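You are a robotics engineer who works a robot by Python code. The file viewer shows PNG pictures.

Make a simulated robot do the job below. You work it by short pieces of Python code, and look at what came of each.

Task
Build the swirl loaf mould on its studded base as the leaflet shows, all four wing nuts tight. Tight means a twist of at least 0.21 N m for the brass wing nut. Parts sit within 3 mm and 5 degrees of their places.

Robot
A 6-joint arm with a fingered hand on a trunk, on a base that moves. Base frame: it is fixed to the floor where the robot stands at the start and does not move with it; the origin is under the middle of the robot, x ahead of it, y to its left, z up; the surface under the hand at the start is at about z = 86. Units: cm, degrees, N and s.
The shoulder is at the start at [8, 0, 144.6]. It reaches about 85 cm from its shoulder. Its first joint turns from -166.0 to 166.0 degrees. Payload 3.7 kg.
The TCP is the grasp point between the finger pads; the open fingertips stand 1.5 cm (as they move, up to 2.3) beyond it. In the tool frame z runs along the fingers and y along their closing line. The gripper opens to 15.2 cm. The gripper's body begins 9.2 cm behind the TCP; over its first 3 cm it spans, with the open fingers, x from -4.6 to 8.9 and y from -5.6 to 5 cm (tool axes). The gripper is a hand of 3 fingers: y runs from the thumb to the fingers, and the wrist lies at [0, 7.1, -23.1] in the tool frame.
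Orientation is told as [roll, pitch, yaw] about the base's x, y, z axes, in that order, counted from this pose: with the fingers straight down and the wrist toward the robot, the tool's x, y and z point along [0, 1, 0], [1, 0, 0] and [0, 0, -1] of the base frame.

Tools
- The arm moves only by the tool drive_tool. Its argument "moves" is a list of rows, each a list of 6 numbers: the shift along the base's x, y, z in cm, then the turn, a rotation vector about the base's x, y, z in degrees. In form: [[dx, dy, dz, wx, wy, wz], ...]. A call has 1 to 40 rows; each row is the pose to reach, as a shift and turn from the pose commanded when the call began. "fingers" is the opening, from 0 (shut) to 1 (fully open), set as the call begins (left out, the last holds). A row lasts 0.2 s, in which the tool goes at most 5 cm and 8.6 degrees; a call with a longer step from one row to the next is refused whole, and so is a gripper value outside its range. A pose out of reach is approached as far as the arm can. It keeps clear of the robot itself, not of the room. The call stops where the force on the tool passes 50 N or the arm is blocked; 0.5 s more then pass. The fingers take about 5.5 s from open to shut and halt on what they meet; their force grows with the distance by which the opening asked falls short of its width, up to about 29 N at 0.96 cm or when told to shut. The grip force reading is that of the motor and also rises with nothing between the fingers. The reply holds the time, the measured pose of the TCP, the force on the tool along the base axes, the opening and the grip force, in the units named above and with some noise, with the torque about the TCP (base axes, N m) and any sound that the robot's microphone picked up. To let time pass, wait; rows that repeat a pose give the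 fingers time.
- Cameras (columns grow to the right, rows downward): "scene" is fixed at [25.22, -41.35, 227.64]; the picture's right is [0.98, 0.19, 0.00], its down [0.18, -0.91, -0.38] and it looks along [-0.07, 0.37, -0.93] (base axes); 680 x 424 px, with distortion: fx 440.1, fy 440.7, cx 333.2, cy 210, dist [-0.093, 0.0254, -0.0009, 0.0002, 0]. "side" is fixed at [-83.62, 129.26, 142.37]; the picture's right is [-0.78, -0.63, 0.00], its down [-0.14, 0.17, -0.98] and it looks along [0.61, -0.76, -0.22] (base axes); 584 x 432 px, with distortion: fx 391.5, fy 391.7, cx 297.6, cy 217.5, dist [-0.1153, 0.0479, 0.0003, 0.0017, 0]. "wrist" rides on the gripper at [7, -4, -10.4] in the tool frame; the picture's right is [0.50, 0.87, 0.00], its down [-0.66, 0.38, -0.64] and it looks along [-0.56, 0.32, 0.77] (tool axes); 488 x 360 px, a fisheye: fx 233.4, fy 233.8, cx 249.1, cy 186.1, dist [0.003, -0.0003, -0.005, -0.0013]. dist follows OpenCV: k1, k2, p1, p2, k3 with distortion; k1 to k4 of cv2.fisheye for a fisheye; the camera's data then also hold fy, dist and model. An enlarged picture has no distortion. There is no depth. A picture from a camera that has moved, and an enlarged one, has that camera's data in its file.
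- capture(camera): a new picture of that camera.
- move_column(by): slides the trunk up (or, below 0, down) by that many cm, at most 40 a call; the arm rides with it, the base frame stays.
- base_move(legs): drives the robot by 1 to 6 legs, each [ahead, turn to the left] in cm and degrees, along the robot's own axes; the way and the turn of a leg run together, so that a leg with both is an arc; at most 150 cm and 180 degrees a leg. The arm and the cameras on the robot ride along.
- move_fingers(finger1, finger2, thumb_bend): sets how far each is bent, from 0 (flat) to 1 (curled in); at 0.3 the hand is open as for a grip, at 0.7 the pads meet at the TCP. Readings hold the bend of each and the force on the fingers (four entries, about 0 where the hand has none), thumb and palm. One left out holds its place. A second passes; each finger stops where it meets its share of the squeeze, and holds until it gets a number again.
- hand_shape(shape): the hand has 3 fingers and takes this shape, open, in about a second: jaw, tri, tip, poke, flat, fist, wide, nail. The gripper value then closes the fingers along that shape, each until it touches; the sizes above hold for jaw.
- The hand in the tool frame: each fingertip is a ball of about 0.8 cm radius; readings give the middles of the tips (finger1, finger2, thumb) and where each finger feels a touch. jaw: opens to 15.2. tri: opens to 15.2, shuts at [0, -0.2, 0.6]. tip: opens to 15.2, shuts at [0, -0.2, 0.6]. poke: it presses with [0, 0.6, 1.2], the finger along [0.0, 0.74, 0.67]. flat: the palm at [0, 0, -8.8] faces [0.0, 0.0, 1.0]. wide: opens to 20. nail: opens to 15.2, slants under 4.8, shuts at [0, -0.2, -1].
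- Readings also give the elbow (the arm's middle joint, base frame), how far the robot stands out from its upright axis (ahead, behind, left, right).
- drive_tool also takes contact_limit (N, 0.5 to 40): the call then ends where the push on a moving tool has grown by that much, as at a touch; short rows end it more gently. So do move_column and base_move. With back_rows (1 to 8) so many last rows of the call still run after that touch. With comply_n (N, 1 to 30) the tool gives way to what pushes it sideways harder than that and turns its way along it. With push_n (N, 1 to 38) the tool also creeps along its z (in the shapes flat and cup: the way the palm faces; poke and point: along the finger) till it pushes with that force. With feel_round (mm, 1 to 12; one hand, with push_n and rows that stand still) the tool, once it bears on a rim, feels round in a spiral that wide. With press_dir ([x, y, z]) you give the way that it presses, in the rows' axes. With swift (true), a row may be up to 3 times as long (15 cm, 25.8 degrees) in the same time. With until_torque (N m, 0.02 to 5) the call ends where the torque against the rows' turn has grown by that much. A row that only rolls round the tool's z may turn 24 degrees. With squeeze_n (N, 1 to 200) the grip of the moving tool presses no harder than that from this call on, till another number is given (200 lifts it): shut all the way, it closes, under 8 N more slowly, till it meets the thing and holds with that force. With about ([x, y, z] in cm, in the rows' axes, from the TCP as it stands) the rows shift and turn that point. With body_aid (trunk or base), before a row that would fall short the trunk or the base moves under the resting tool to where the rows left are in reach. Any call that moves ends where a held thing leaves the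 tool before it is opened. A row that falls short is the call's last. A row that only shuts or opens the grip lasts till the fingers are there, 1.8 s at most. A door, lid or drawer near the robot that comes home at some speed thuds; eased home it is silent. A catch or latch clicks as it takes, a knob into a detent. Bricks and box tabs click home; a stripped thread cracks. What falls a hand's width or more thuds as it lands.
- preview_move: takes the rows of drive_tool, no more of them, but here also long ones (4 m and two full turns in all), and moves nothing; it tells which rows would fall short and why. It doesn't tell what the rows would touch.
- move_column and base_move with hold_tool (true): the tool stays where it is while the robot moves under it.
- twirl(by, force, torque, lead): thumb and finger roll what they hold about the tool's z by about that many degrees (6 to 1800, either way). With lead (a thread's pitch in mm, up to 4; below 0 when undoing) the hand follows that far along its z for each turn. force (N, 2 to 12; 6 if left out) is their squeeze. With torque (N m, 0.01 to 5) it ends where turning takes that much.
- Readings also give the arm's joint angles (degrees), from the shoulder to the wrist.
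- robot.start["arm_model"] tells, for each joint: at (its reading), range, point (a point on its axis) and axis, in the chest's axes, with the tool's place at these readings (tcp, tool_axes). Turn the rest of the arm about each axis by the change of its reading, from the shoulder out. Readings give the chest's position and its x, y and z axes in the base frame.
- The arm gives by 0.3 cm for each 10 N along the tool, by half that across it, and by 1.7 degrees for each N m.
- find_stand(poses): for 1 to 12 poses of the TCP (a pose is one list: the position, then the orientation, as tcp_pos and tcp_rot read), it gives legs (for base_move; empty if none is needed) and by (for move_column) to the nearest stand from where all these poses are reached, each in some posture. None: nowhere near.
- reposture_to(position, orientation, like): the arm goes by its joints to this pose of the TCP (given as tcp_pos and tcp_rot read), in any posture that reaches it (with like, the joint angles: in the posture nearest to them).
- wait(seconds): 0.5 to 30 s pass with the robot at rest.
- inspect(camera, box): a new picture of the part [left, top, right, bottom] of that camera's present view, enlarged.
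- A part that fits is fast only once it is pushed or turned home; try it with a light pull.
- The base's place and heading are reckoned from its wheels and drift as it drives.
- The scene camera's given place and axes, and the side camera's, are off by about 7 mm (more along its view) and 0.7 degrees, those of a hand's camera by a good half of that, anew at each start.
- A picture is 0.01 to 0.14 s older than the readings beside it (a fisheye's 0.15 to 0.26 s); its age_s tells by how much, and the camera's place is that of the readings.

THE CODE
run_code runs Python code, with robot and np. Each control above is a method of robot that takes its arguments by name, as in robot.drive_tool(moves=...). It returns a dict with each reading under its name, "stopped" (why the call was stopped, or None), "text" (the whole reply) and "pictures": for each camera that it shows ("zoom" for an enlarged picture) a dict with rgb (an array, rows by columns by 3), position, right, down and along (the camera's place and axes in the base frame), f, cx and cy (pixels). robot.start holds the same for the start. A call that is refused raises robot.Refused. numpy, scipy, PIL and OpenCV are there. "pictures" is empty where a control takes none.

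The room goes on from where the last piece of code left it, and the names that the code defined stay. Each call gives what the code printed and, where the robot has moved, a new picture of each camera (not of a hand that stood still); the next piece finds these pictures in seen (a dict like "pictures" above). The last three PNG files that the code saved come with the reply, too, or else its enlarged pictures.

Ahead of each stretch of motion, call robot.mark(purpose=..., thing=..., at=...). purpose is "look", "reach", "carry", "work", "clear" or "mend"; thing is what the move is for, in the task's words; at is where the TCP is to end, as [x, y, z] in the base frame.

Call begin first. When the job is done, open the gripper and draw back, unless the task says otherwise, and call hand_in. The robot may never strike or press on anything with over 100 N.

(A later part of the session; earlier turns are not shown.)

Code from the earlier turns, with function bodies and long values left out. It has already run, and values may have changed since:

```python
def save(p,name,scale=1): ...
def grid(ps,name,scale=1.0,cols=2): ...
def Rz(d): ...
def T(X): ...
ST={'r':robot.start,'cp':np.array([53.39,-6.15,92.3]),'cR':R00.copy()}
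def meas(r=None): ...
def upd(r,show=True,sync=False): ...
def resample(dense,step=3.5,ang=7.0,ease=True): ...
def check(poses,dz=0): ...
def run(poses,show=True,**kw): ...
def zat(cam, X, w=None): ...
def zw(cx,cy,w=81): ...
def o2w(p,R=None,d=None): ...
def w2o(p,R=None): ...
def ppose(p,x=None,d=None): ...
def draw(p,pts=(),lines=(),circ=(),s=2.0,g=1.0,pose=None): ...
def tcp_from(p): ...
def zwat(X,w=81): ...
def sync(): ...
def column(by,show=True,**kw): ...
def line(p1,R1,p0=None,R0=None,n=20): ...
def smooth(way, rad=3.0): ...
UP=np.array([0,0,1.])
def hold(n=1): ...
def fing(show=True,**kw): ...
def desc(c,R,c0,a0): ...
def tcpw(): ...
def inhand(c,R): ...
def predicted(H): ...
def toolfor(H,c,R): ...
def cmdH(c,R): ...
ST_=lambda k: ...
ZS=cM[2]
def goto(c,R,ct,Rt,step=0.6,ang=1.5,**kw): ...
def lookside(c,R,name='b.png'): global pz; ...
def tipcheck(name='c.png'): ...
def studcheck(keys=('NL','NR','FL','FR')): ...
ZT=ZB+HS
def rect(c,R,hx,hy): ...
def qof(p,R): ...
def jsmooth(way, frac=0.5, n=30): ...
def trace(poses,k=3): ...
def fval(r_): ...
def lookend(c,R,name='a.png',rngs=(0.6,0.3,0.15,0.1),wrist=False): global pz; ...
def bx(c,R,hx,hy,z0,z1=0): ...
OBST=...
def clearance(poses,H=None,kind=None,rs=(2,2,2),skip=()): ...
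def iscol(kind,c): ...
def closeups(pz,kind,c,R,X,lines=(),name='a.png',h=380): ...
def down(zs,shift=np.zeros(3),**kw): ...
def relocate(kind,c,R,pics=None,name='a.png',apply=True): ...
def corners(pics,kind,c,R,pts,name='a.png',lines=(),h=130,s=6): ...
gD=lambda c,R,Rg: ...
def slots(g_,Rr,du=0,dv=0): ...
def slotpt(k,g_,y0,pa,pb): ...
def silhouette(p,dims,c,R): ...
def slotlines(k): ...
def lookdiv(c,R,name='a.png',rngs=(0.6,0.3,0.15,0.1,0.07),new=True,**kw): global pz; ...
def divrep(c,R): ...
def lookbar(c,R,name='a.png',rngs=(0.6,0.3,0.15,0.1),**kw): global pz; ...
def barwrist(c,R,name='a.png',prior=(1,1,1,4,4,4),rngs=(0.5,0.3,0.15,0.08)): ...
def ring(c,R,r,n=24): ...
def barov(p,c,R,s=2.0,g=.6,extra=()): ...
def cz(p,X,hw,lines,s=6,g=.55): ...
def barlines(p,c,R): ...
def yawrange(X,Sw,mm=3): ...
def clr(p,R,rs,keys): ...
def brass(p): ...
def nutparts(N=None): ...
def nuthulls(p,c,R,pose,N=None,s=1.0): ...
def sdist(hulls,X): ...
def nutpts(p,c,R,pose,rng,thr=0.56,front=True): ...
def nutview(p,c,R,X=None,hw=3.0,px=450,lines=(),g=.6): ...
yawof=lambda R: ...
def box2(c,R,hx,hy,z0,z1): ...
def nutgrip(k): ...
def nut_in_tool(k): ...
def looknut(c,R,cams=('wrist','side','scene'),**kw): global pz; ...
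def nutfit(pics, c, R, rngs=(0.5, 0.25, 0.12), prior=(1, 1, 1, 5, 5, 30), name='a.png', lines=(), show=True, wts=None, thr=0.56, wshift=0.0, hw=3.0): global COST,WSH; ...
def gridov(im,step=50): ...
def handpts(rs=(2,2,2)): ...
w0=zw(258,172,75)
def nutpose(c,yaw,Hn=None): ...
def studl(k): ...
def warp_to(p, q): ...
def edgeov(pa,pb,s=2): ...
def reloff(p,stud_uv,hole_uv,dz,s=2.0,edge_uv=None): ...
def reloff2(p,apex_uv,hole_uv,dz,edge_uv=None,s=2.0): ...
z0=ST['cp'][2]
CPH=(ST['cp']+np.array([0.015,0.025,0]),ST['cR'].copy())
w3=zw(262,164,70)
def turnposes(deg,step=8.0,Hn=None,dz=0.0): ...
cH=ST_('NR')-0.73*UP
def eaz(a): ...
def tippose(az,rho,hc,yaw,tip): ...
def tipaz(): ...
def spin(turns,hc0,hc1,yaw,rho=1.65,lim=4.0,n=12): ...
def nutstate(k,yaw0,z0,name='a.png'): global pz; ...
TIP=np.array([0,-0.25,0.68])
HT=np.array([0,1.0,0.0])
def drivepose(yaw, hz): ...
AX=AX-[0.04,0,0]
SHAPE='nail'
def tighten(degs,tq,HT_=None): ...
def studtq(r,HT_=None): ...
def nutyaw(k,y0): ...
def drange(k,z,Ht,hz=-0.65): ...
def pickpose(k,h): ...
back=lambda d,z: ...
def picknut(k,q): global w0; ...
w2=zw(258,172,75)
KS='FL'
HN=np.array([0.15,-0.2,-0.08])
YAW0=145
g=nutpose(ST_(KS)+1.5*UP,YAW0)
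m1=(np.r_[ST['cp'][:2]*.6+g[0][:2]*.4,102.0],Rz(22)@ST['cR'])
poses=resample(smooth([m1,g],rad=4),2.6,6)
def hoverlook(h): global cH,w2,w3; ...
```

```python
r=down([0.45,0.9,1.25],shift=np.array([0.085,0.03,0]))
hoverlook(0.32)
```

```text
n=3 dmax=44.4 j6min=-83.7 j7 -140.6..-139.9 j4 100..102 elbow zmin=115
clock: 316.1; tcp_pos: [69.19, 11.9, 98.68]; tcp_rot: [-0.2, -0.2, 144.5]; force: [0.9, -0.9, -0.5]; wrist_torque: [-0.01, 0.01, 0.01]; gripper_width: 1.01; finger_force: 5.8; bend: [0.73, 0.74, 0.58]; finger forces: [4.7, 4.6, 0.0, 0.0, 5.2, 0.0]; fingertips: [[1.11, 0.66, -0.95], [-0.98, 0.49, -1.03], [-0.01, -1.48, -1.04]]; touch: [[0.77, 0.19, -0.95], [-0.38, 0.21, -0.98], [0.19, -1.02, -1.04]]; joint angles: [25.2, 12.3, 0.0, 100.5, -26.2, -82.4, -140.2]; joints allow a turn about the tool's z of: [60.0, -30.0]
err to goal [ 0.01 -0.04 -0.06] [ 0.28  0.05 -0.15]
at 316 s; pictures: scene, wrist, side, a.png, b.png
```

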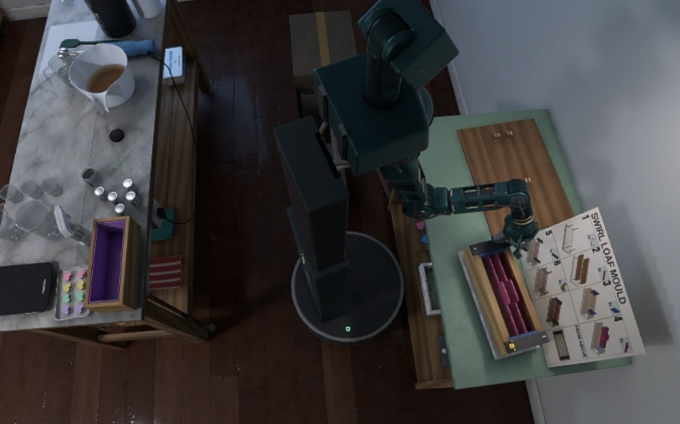

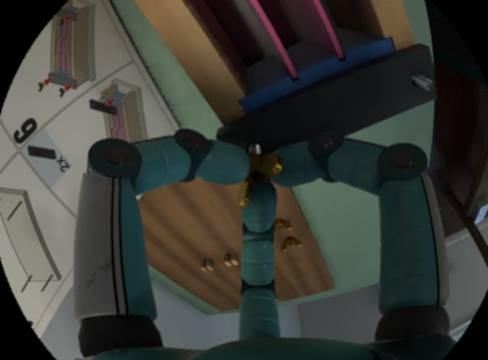

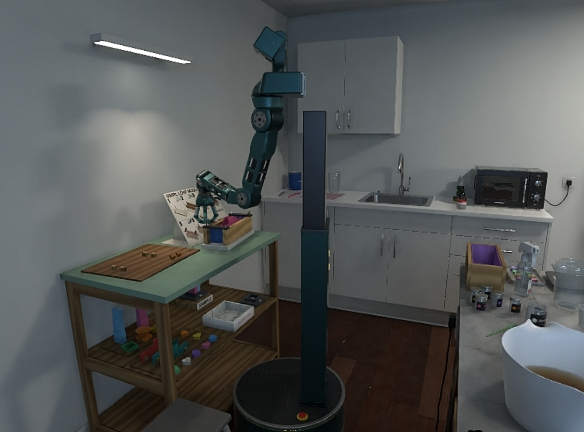

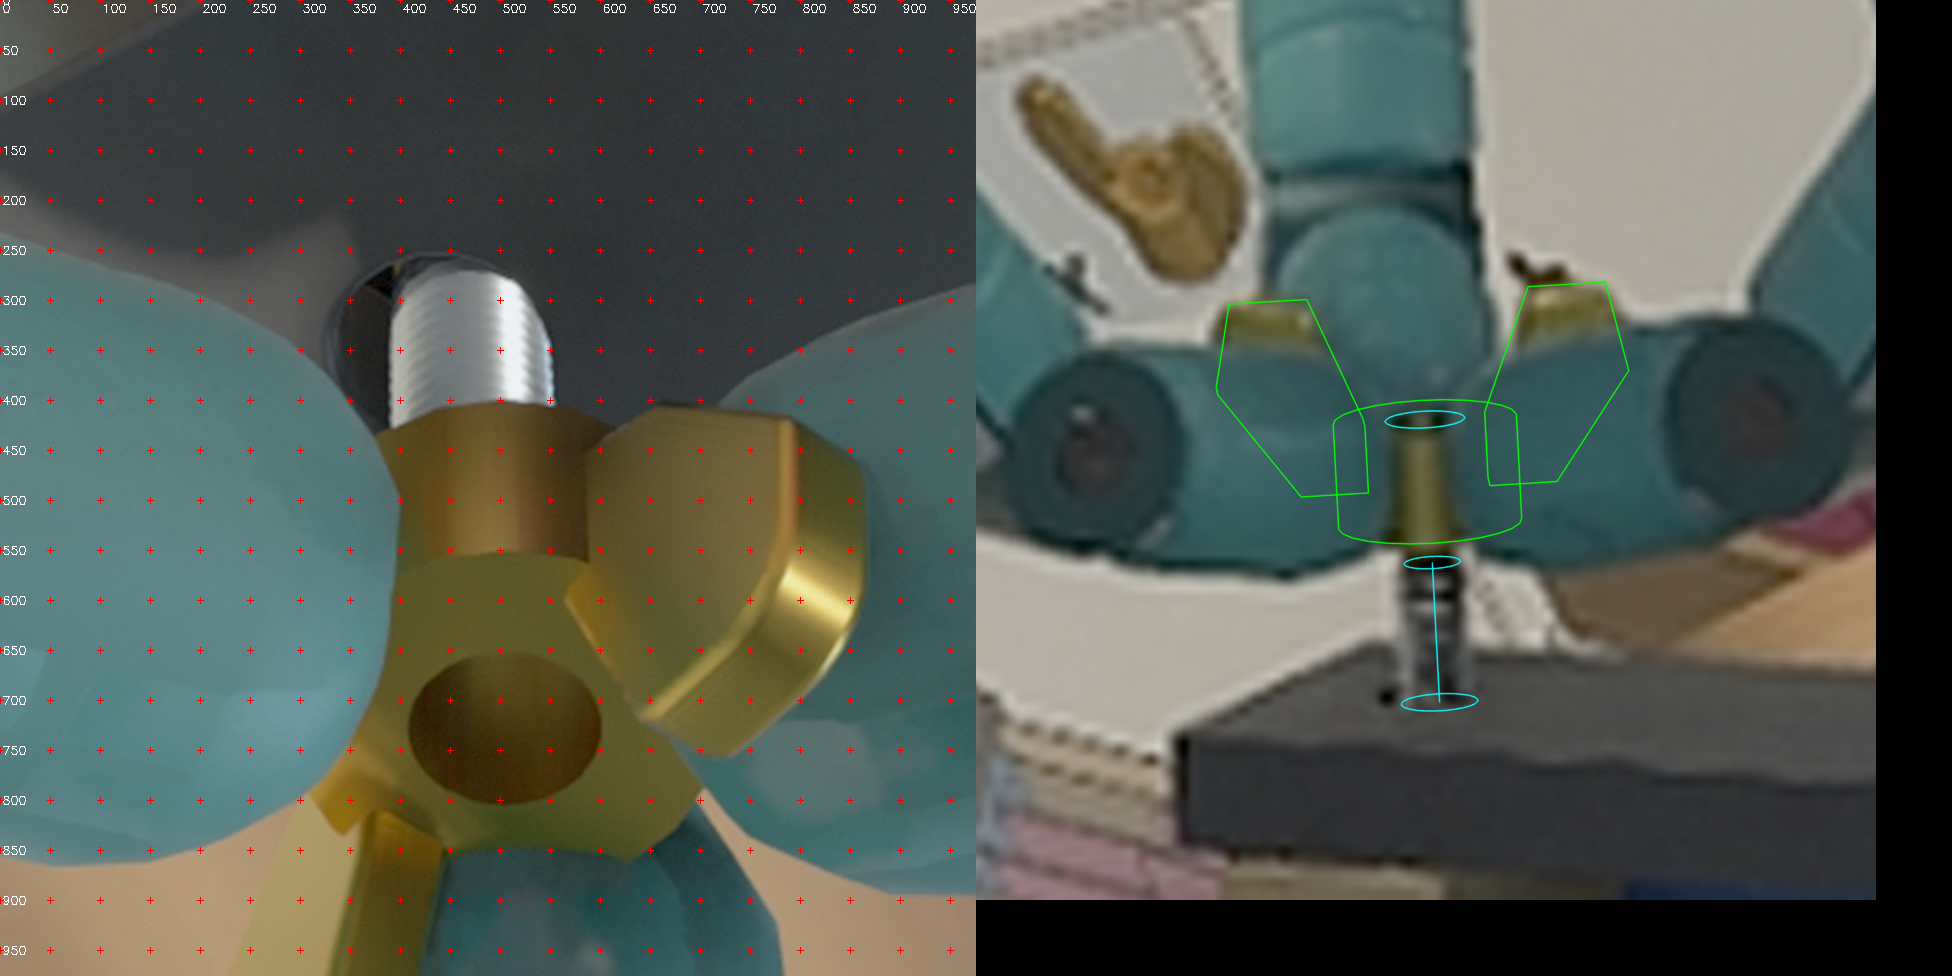

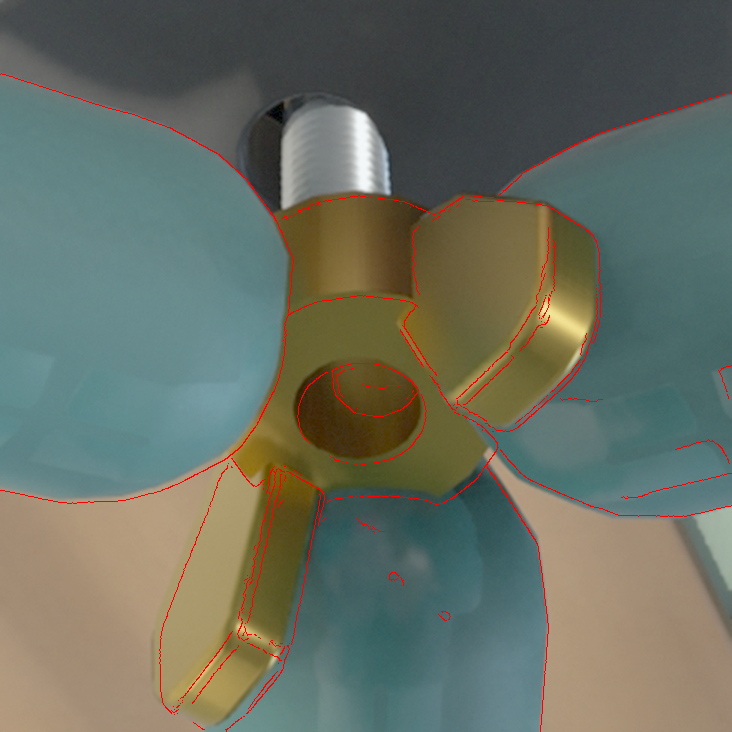

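```python
a,b=reloff2(w3,(469,269),(505,729),0.27,(502,402))
def seatnut(corr,gap):
    global CPH,z0
    z0=ST['cp'][2];CPH=(ST['cp']+corr,ST['cR'].copy())
    r=down([0.08,0.2,0.35,0.5,0.7,gap+0.62,gap+0.72,gap+0.82,gap+0.92],shift=corr,contact_limit=2.0)
    cH=ST_(KS)+(gap+0.04-(z0-meas()[0][2]))*UP;print(cH-ST_(KS))
    grid([draw(zw(262,164,70),s=1.6,g=.6),nutview(zat('side',cH),cH,Rz(YAW0-90),hw=3.6,px=780,lines=studl(KS),g=.7)],'a.png',1)
    return cH[2]-ZS
```

```text
stud-model [0.09 0.09 0.05] nut-stud [-0.03  0.08  1.11] side right -0.05 along 0.08 [0.01 1.   0.  ]
bottom centre along view 0.04
at 316 s; pictures: none, as the robot has not moved
```

```python
zz=seatnut(np.array([0.03,-0.06,0]),0.27)
```

```text
n=9 dmax=45.1 j6min=-82.0 j7 -139.9..-138.9 j4 98..100 elbow zmin=115
clock: 318.5; tcp_pos: [69.24, 11.83, 97.75]; tcp_rot: [-0.2, -0.1, 144.6]; force: [0.2, 0.0, 1.2]; wrist_torque: [0.01, 0.01, -0.01]; gripper_width: 1.02; finger_force: 6.2; bend: [0.73, 0.74, 0.58]; finger forces: [5.0, 4.9, 0.1, 0.1, 5.7, 0.0]; fingertips: [[1.11, 0.64, -0.98], [-0.98, 0.49, -1.03], [-0.01, -1.48, -1.04]]; touch: [[0.82, 0.19, -1.03], [-0.42, 0.2, -0.96], [0.15, -0.98, -0.99]]; joint angles: [25.3, 11.9, 0.0, 98.7, -26.3, -80.5, -139.4]; joints allow a turn about the tool's z of: [60.0, -30.0]; stopped in row 9: the force on the tool changed by as much as was asked; the commanded pose now lies on the row's line, as far along as the tool got
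err to goal [ 0.03 -0.05  0.2 ] [ 0.22 -0.03 -0.05]
[ 0.    0.   -0.68]
at 319 s; pictures: scene, wrist, side, a.png
```

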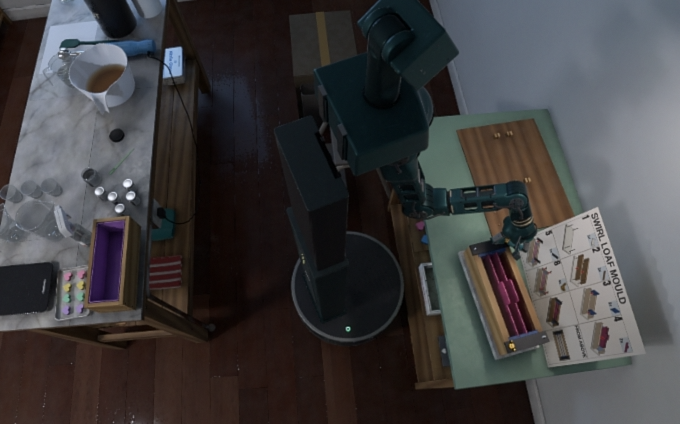

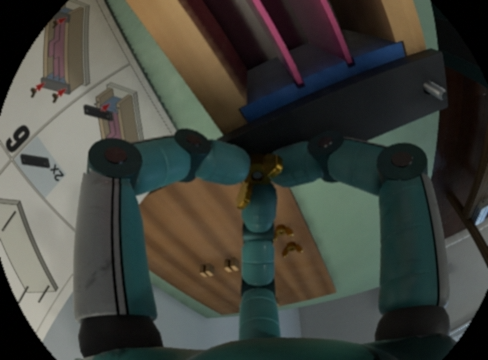

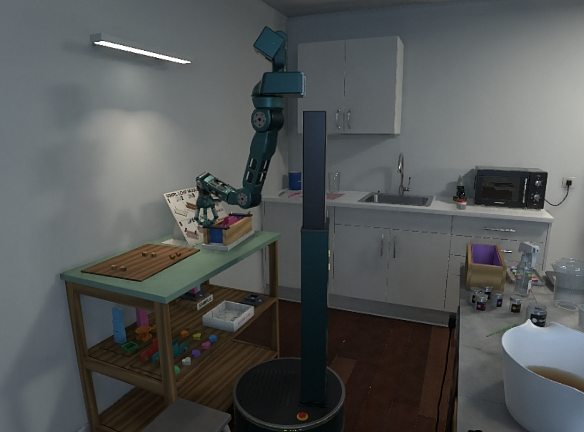

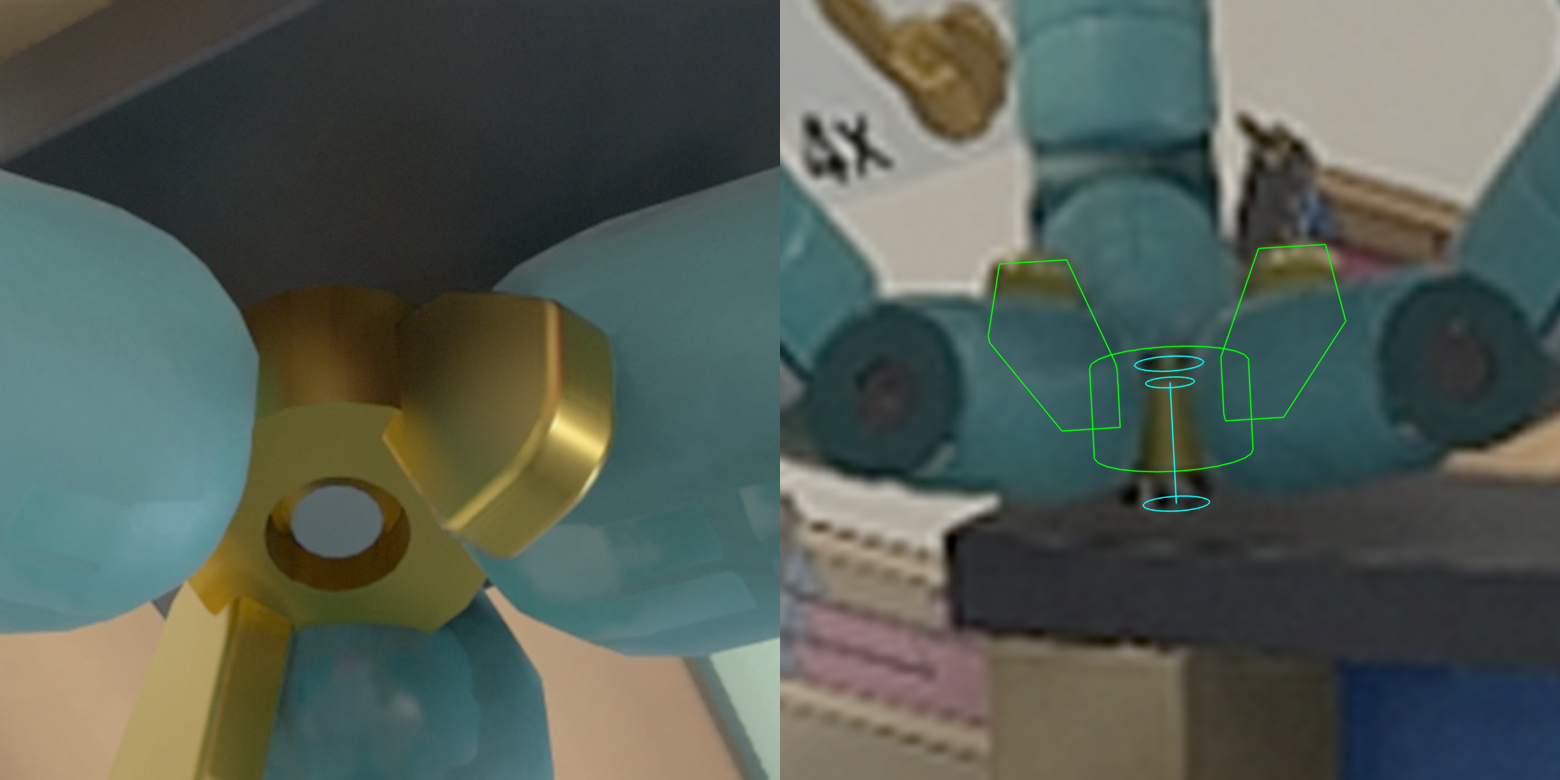

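```python
def startnut(name,deg):
    global AX,YAW1
    ST['cp']=np.r_[CPH[0][:2],ST['cp'][2]-0.03];ST['cR']=CPH[1].copy()
    robot.mark(purpose='work',thing=name,at=[float(x) for x in ST['cp']])
    poses=turnposes(deg);assert check(poses);clearance(poses,rs=(1.3,1.3,1.6),skip=(KS,))
    r=run(poses,push_n=2.0,until_torque=0.15);assert not r['stopped']
    ST['cp'],ST['cR']=np.r_[poses[-1][0][:2],ST['cp'][2]],poses[-1][1].copy()
    AX=ST['cp']+ST['cR']@HN;YAW1=YAW0-deg;print('AX',AX,AX-w2o(ST_(KS)))
    g=tippose(YAW1+180,2.2,1.5,YAW1,TIP);p0=ST['cp'].copy();d=g[0]-p0
    poses=[(p0,g[1])]+[(p0+d*[a,a,b],g[1]) for a,b in((0,.3),(0.02,.7),(0.2,.98),(.65,1.05),(1,1))];assert check(poses)
    r=run(poses,fingers=fval(2.1),show=False);assert not r['stopped']
    r=upd(robot.hand_shape(shape='poke'))
    return nutstate(KS,[YAW1-87],-0.75)
TIP=np.array([0,-0.22,0.66])
c1,R1=startnut('second wing nut',48)
```

```text
n=6 dmax=49.6 j6min=-104.9 j7 -131.3..-96.9 j4 85..97 elbow zmin=115
clearance {'sF': (1.2, 0), 'endL': (1.23, 5), 'pF': (3.06, 0), 'bar1': (0.21, 0), 'pN': (4.23, 0)}
clock: 320.2; tcp_pos: [69.35, 11.79, 97.69]; tcp_rot: [-0.4, 0.0, 96.7]; force: [1.3, 0.3, 2.3]; wrist_torque: [-0.06, 0.0, 0.04]; gripper_width: 1.06; finger_force: 5.4; bend: [0.73, 0.74, 0.59]; finger forces: [5.0, 5.9, 0.1, 0.0, 6.3, 0.0]; fingertips: [[1.11, 0.64, -0.98], [-0.9, 0.48, -1.16], [-0.01, -1.48, -1.04]]; touch: [[0.66, 0.36, -0.99], [-0.49, 0.08, -1.15], [0.19, -0.94, -0.97]]; joint angles: [22.3, 21.0, 0.0, 85.0, -41.4, -104.6, -96.9]; joints allow a turn about the tool's z of: [20.0, -70.0]
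err to goal [-0.06 -0.07 -0.03] [ 0.05 -0.4   0.05]
AX [69.29 11.64 97.77] [ 0.11 -0.03 -0.8 ]
n=6 dmax=49.6 j6min=-107.8 j7 -102.4..-96.9 j4 85..89 elbow zmin=117
clock: 324.4; tcp_pos: [69.57, 9.77, 99.87]; tcp_rot: [-0.4, -0.1, 96.9]; force: [0.0, -0.2, -0.9]; wrist_torque: [0.03, 0.02, 0.0]; gripper_width: 0.0; finger_force: 0.0; bend: [0.77, 0.78, 0.93]; finger forces: [0.0, 0.0, 0.1, 0.1, 0.1, 0.0]; fingertips: [[1.6, 0.83, -3.16], [-1.65, 0.93, -3.22], [0.01, 0.33, 0.56]]; joint angles: [25.3, 21.3, 0.0, 89.4, -41.8, -106.1, -102.5]
FL n 53 nut-studtop [-0.01 -0.01 -0.73] yaw 4.2
at 324 s; pictures: scene, wrist, side, a.png
```

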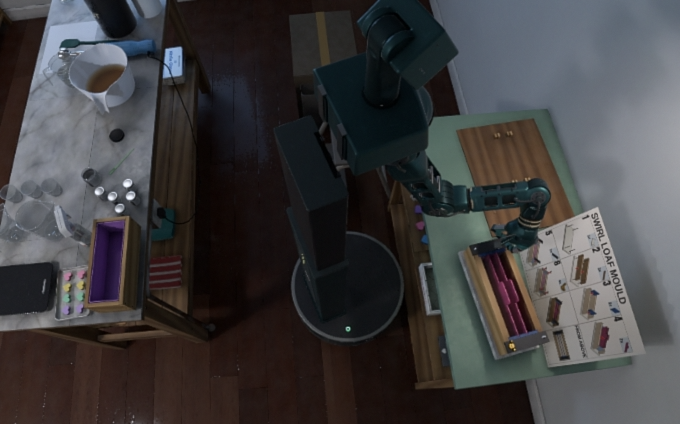

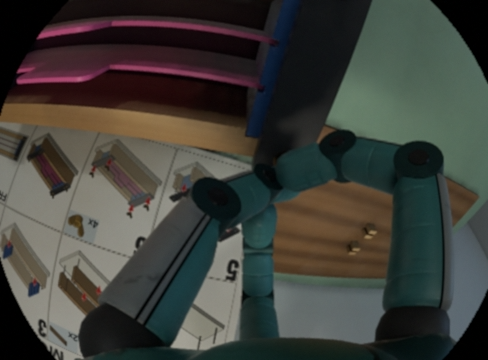

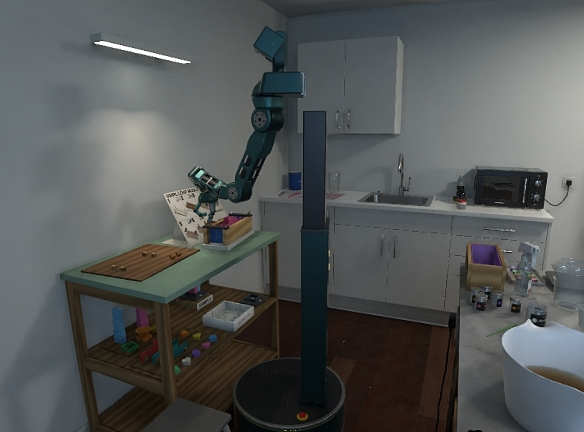

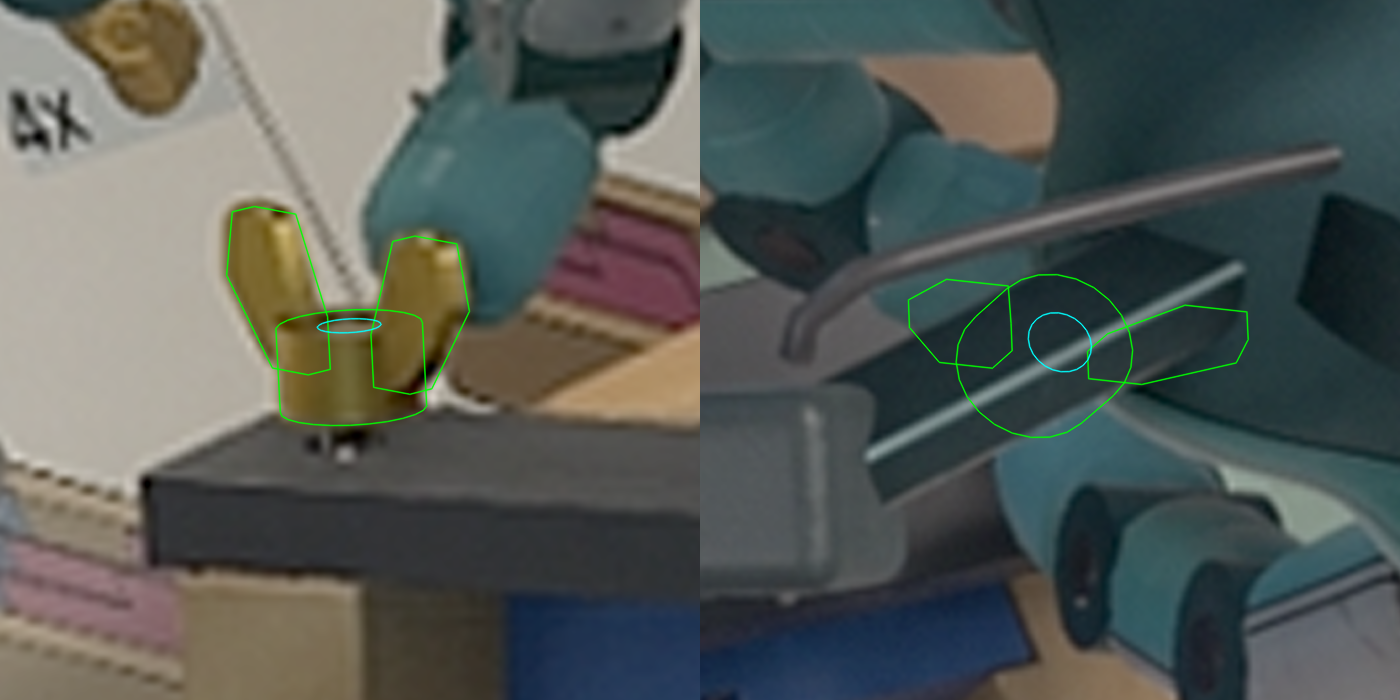

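```python
def spin(turns,hc0,hc1,yaw0,yaw1=None,rho=1.65,lim=7.0,n=12):
    yaw1=yaw0 if yaw1 is None else yaw1;a0=tipaz()[0];m=int(round(turns*n))
    poses=[tippose(a0-360/n*(i+1),rho,hc0+(hc1-hc0)*(i+1)/m,yaw0+(yaw1-yaw0)*(i+1)/m,TIP) for i in range(m)]
    assert check(poses);r=run(poses,contact_limit=lim);print('tip',np.round(tipaz(),2));return r
r=spin(3,1.42,1.16,YAW1,140)
c1,R1=nutstate(KS,[tipaz()[0]-42+d for d in(-20,0,20)],-1.0)
if not r['stopped'] and c1[2]-ZS<-0.92:
    r=spin(2,1.16,1.02,140)
    c1,R1=nutstate(KS,[tipaz()[0]-42+d for d in(-20,0,20)],-1.12,name='b.png')
```

```text
n=36 dmax=48.7 j6min=-107.5 j7 -138.3..-102.9 j4 87..102 elbow zmin=115
clock: 337.2; tcp_pos: [69.52, 10.07, 99.49]; tcp_rot: [-0.4, -0.3, 139.7]; force: [2.7, 0.7, -0.5]; wrist_torque: [-0.01, 0.01, -0.02]; gripper_width: 0.0; finger_force: 0.1; bend: [0.78, 0.78, 0.88]; finger forces: [0.1, 0.0, 0.0, 0.0, 2.1, 0.0]; fingertips: [[1.61, 1.06, -3.32], [-1.59, 0.99, -3.42], [0.02, -0.22, 0.74]]; touch: [-, -, [0.25, 0.5, 0.68]]; joint angles: [27.6, 13.3, 0.0, 100.7, -27.3, -84.6, -138.5]; joints allow a turn about the tool's z of: [60.0, -30.0]
err to goal [ 0.2  -0.07 -0.1 ] [ 0.5  -0.03  0.05]
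tip [-83.     1.65   1.16]
FL n 52 nut-studtop [-0.   -0.01 -1.02] yaw 62.2
n=24 dmax=45.6 j6min=-87.3 j7 -138.4..-134.1 j4 97..105 elbow zmin=115
clock: 343.3; tcp_pos: [67.63, 11.21, 99.52]; tcp_rot: [0.2, -0.1, 139.5]; force: [-1.1, -2.3, 0.4]; wrist_torque: [0.01, 0.02, -0.01]; gripper_width: 0.0; finger_force: 0.1; bend: [0.78, 0.78, 0.92]; finger forces: [0.1, 0.1, 0.0, 0.0, 1.9, 0.1]; fingertips: [[1.61, 1.06, -3.32], [-1.59, 0.99, -3.42], [0.03, 0.53, 0.26]]; touch: [-, -, [-0.75, 0.27, 0.26]]; joint angles: [25.1, 10.7, 0.0, 104.3, -28.9, -86.6, -137.1]; joints allow a turn about the tool's z of: [50.0, -30.0]; stopped in row 17: the force on the tool changed by as much as was asked; the commanded pose now lies on the row's line, as far along as the tool got
err to goal [-1.69  1.07  0.07] [-0.09  0.21 -0.15]
tip [-159.01    1.6     1.09]
FL n 48 nut-studtop [-0.03 -0.04 -1.08] yaw 162.0
at 343 s; pictures: scene, wrist, side, a.png, b.png
```

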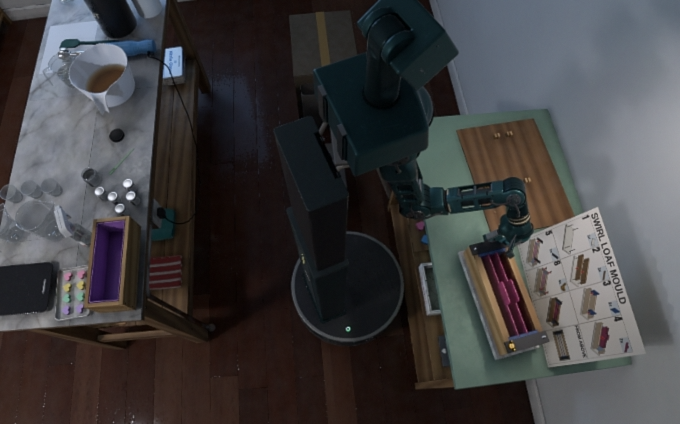

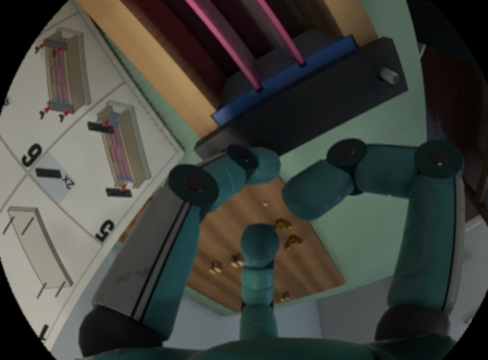

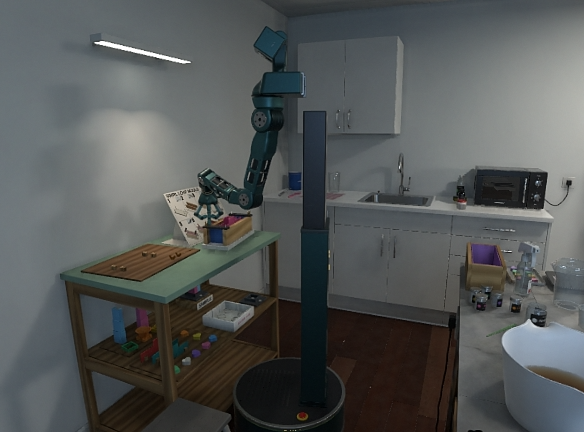

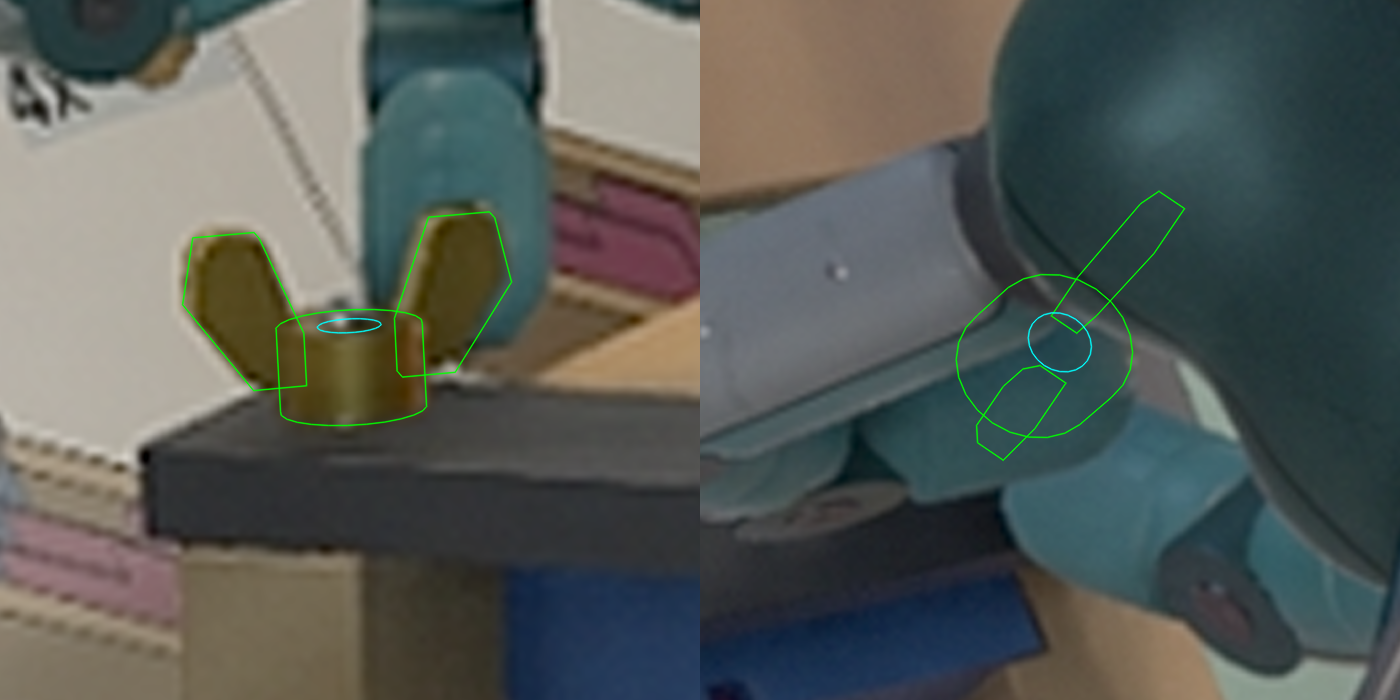

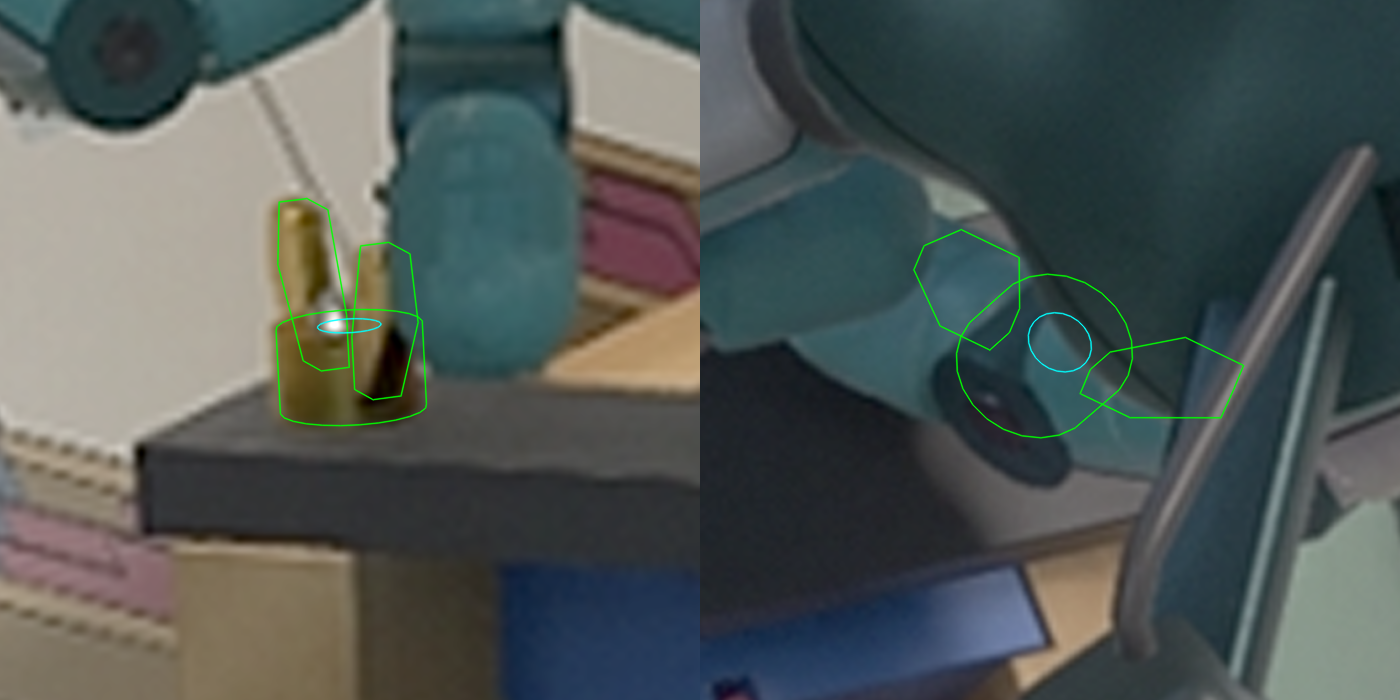

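```python
def drivehover(theta,yaw,pair,r_in,dz=0):
    # pair: turn of the stud's offset in the tool frame (0 finger1-finger2, 120 finger2-thumb, 240 thumb-finger1)
    global HT,SHAPE,c1,R1
    HT=Rz(pair)@np.array([0,r_in/2+0.1,0]);g=drivepose(yaw,4.0);away=eaz(tipaz()[0]+50)
    poses=resample(smooth([(ST['cp']+0.3*away+0.6*UP,ST['cR']),(ST['cp']+0.3*away+2.2*UP,ST['cR']),g],rad=1),1.2,7);assert check(poses)
    r=run(poses,show=False);assert not r['stopped']
    SHAPE='jaw';clearance([g],rs=(8.4,)*3);SHAPE='nail'
    r=upd(robot.hand_shape(shape='nail'),False);sync()
    g=drivepose(yaw,2.0)
    r=run(hold(1)+resample(line(*g),0.25,7,False)+[g],fingers=fval(r_in),squeeze_n=29)
    return studintool(theta)
def studintool(theta):
    global c1,R1
    c1,R1=nutstate(KS,[theta],-1.12,name='a.png')
    wb=zwat(ST_(KS),90);cw,Rw=nutfit([wb],c1,R1,prior=(.5,.5,.3,.5,.5,20),name='b.png',hw=3.5)
    o=ppose(wb)[0];cw=o+(cw-o)*(ZT+1-o[2])/(cw[2]-o[2]);p_,R_=o2w(*tcp_from(wb));q=R_.T@(cw-p_);print('nut in tool',q,yawof(Rw),'want',HT);return q
q=drivehover(162,173,240,2.05)
```

```text
n=9 dmax=42.7 j6min=-88.9 j7 -169.5..-137.8 j4 105..109 elbow zmin=115
clearance {'sN': (4.23, 0), 'NL': (3.74, 0), 'endL': (3.83, 0), 'bar1': (3.01, 0), 'pN': (3.99, 0)}
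clock: 351.0; tcp_pos: [68.91, 12.74, 99.85]; tcp_rot: [-0.2, 0.1, 172.5]; force: [0.0, -0.5, 0.3]; wrist_torque: [-0.02, 0.01, 0.0]; gripper_width: 2.41; finger_force: 0.1; bend: [0.69, 0.7, 0.55]; finger forces: [0.1, 0.0, 0.0, 0.0, 0.0, 0.0]; fingertips: [[1.79, 1.05, -0.99], [-1.86, 1.06, -0.94], [0.03, -2.09, -1.05]]; joint angles: [28.6, 9.7, 0.0, 106.2, -7.8, -76.6, -168.8]; joints allow a turn about the tool's z of: [80.0, 0.0]
err to goal [0.05 0.06 0.08] [ 0.19 -0.13 -0.15]
FL n 113 nut-studtop [-0.05 -0.   -1.06] yaw 162.8
['wrist:246 med0.007'] [0. 0. 0.]
nut in tool [ 1.13 -0.59  2.22] 163.3953078244441 want [ 0.97 -0.56  0.  ]
at 351 s; pictures: scene, wrist, side, a.png, b.png
```

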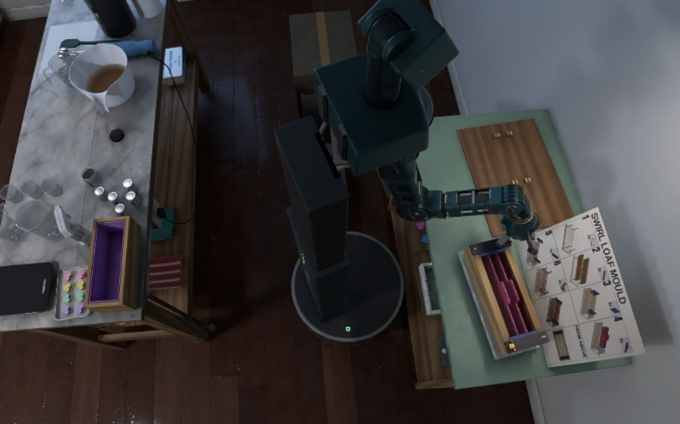

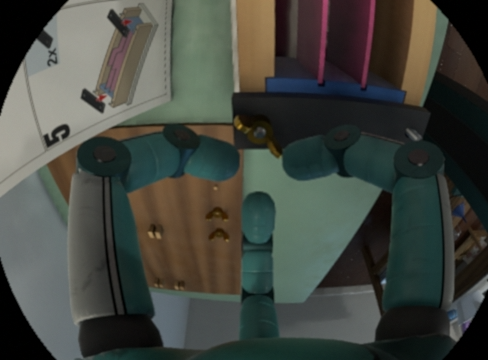

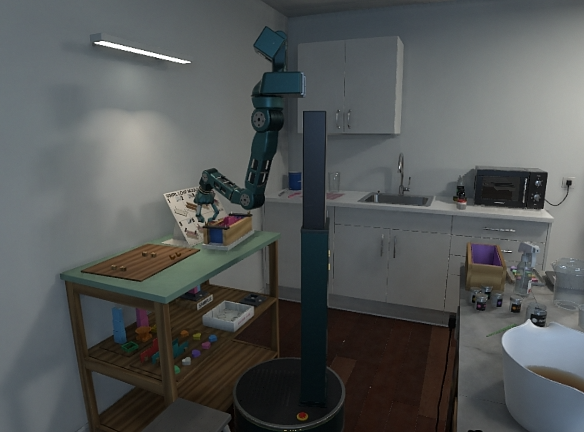

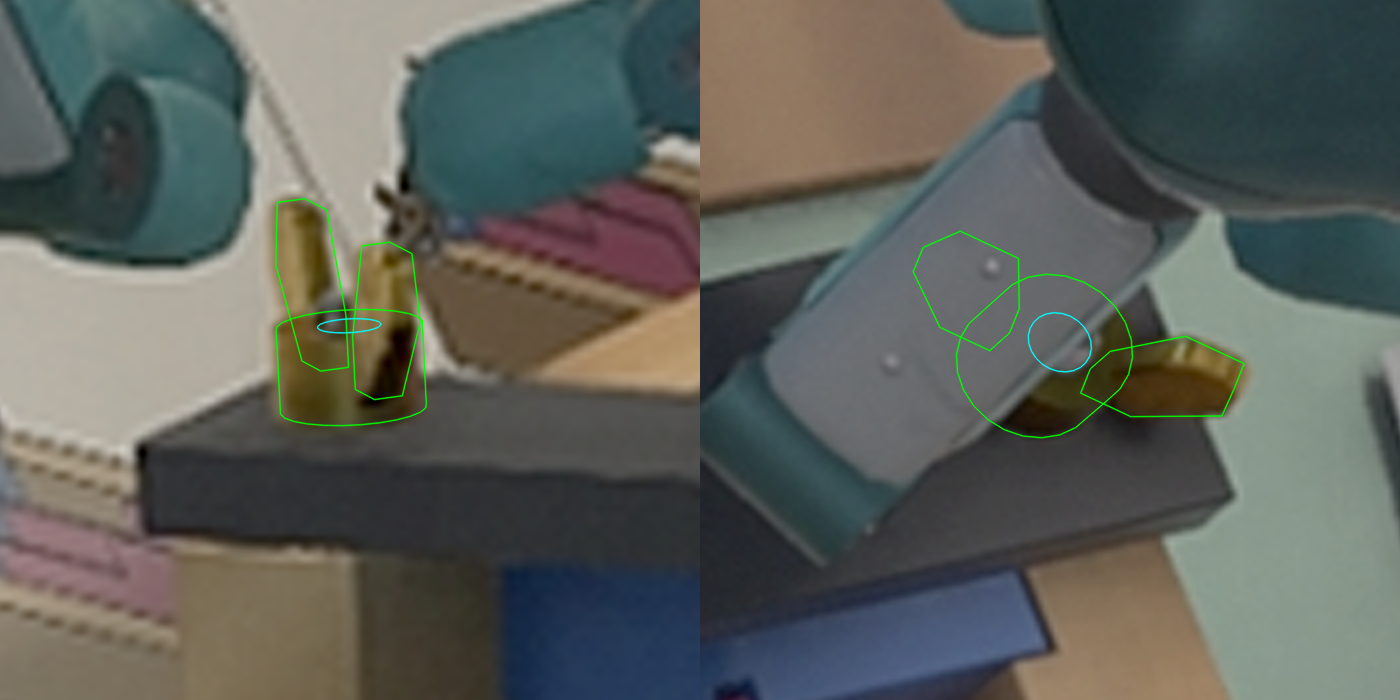

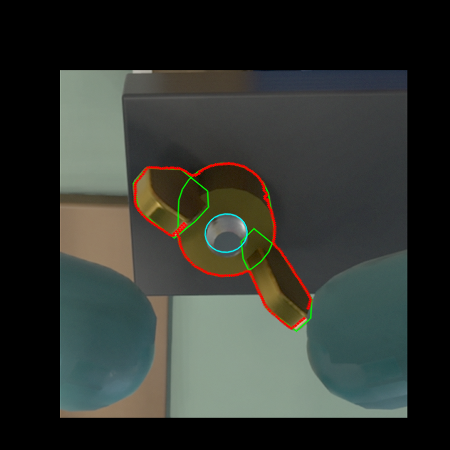

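```python
r=down([0.4,0.9,1.4,1.7,1.85],contact_limit=3)
if not r['stopped']:
    HT=Rz(240)@np.array([0,1.0,0])
    r=down([0,0,0],shift=ST['cR']@(np.array([1.03,-0.57,0])-HT),fingers=fval(1.72))
q=studintool(162)
```

```text
n=5 dmax=43.4 j6min=-75.9 j7 -169.0..-168.5 j4 103..105 elbow zmin=114
clock: 352.3; tcp_pos: [68.89, 12.73, 97.93]; tcp_rot: [-0.2, 0.0, 172.5]; force: [-0.1, -0.3, 0.6]; wrist_torque: [-0.01, 0.01, -0.02]; gripper_width: 2.42; finger_force: 0.0; bend: [0.69, 0.7, 0.55]; finger forces: [0.1, 0.1, 0.0, 0.1, 0.0, 0.0]; fingertips: [[1.79, 1.05, -0.99], [-1.86, 1.06, -0.94], [0.03, -2.09, -1.05]]; joint angles: [28.7, 9.0, 0.0, 103.2, -7.9, -72.9, -168.3]; joints allow a turn about the tool's z of: [90.0, 0.0]
err to goal [0.03 0.05 0.01] [ 0.2  -0.03 -0.15]
n=3 dmax=43.5 j6min=-72.9 j7 -168.8..-168.8 j4 103..103 elbow zmin=114
clock: 353.4; tcp_pos: [68.94, 12.54, 98.01]; tcp_rot: [-0.3, 0.1, 172.6]; force: [-0.1, -1.8, 0.5]; mean force: [-0.91, -1.19, -0.15]; wrist_torque: [0.02, -0.02, 0.06]; gripper_width: 1.8; finger_force: 3.2; bend: [0.71, 0.76, 0.57]; finger forces: [4.7, 0.1, 0.0, 0.0, 4.0, 0.0]; fingertips: [[1.53, 0.89, -1.08], [-0.8, 0.49, -1.5], [-0.02, -1.54, -1.08]]; touch: [[0.83, 0.73, -0.74], -, [0.4, -1.11, -0.48]]; joint angles: [29.0, 8.9, 0.0, 103.2, -7.6, -72.7, -168.6]; joints allow a turn about the tool's z of: [90.0, 0.0]
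err to goal [0.04 0.03 0.09] [ 0.28 -0.14 -0.05]
FL n 53 nut-studtop [-0.03 -0.02 -1.09] yaw 163.4
['wrist:221 med0.011'] [0. 0. 0.]
nut in tool [ 0.76 -0.39  0.58] 162.74201850019563 want [ 0.87 -0.5   0.  ]
at 353 s; pictures: scene, wrist, side, a.png, b.png
```

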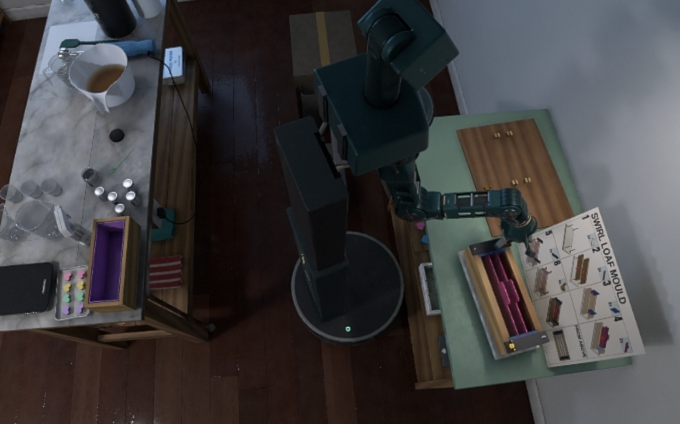

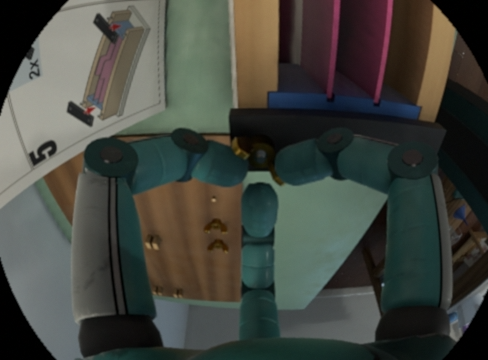

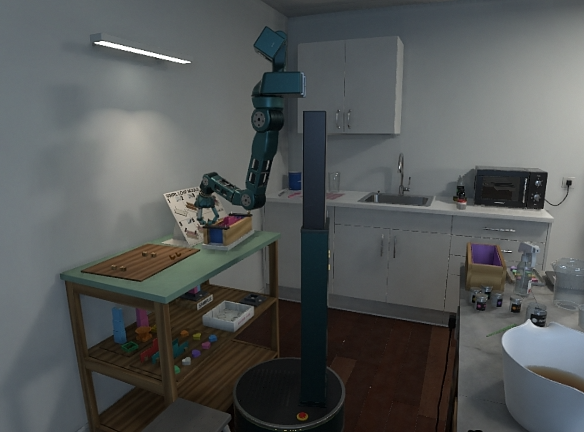

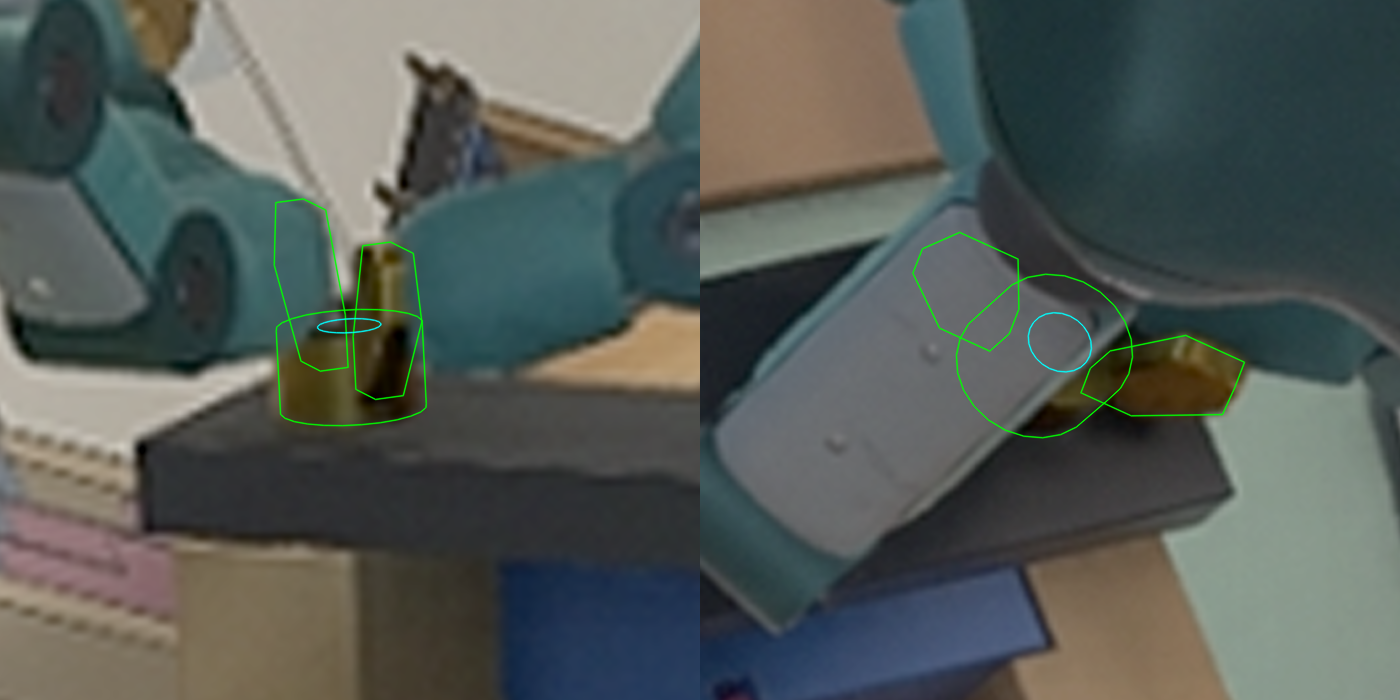

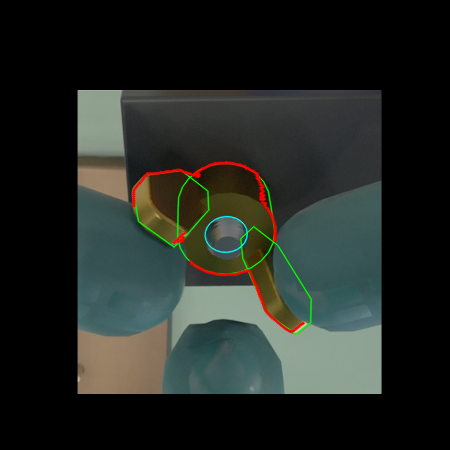

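```python
HT=np.array([0.8,-0.45,0])
r=tighten(np.r_[np.arange(3,46,3.0),45,45],0.24)
print(nutyaw(KS,122))
```

```text
n=17 dmax=46.7 j6min=-88.9 j7 -165.3..-122.6 j4 94..103 elbow zmin=114
clock: 354.5; tcp_pos: [69.04, 12.52, 98.14]; tcp_rot: [-0.1, -0.1, 163.0]; force: [-0.5, -2.9, 1.5]; wrist_torque: [0.04, -0.01, 0.03]; gripper_width: 1.87; finger_force: 0.0; bend: [0.7, 0.71, 0.57]; finger forces: [3.1, 0.0, 0.0, 0.0, 1.0, 0.0]; fingertips: [[1.76, 0.96, -0.9], [-1.45, 0.86, -0.97], [0.02, -1.8, -0.99]]; touch: [[1.02, 0.99, -0.89], -, [0.73, -1.91, -1.01]]; joint angles: [27.0, 10.0, 0.0, 102.0, -15.1, -74.9, -157.8]; joints allow a turn about the tool's z of: [80.0, -10.0]; stopped in row 4: the held thing left the tool; the commanded pose is now the measured one
torque about stud 0.040
130.47225877080848
at 354 s; pictures: scene, wrist, side, b.png
```

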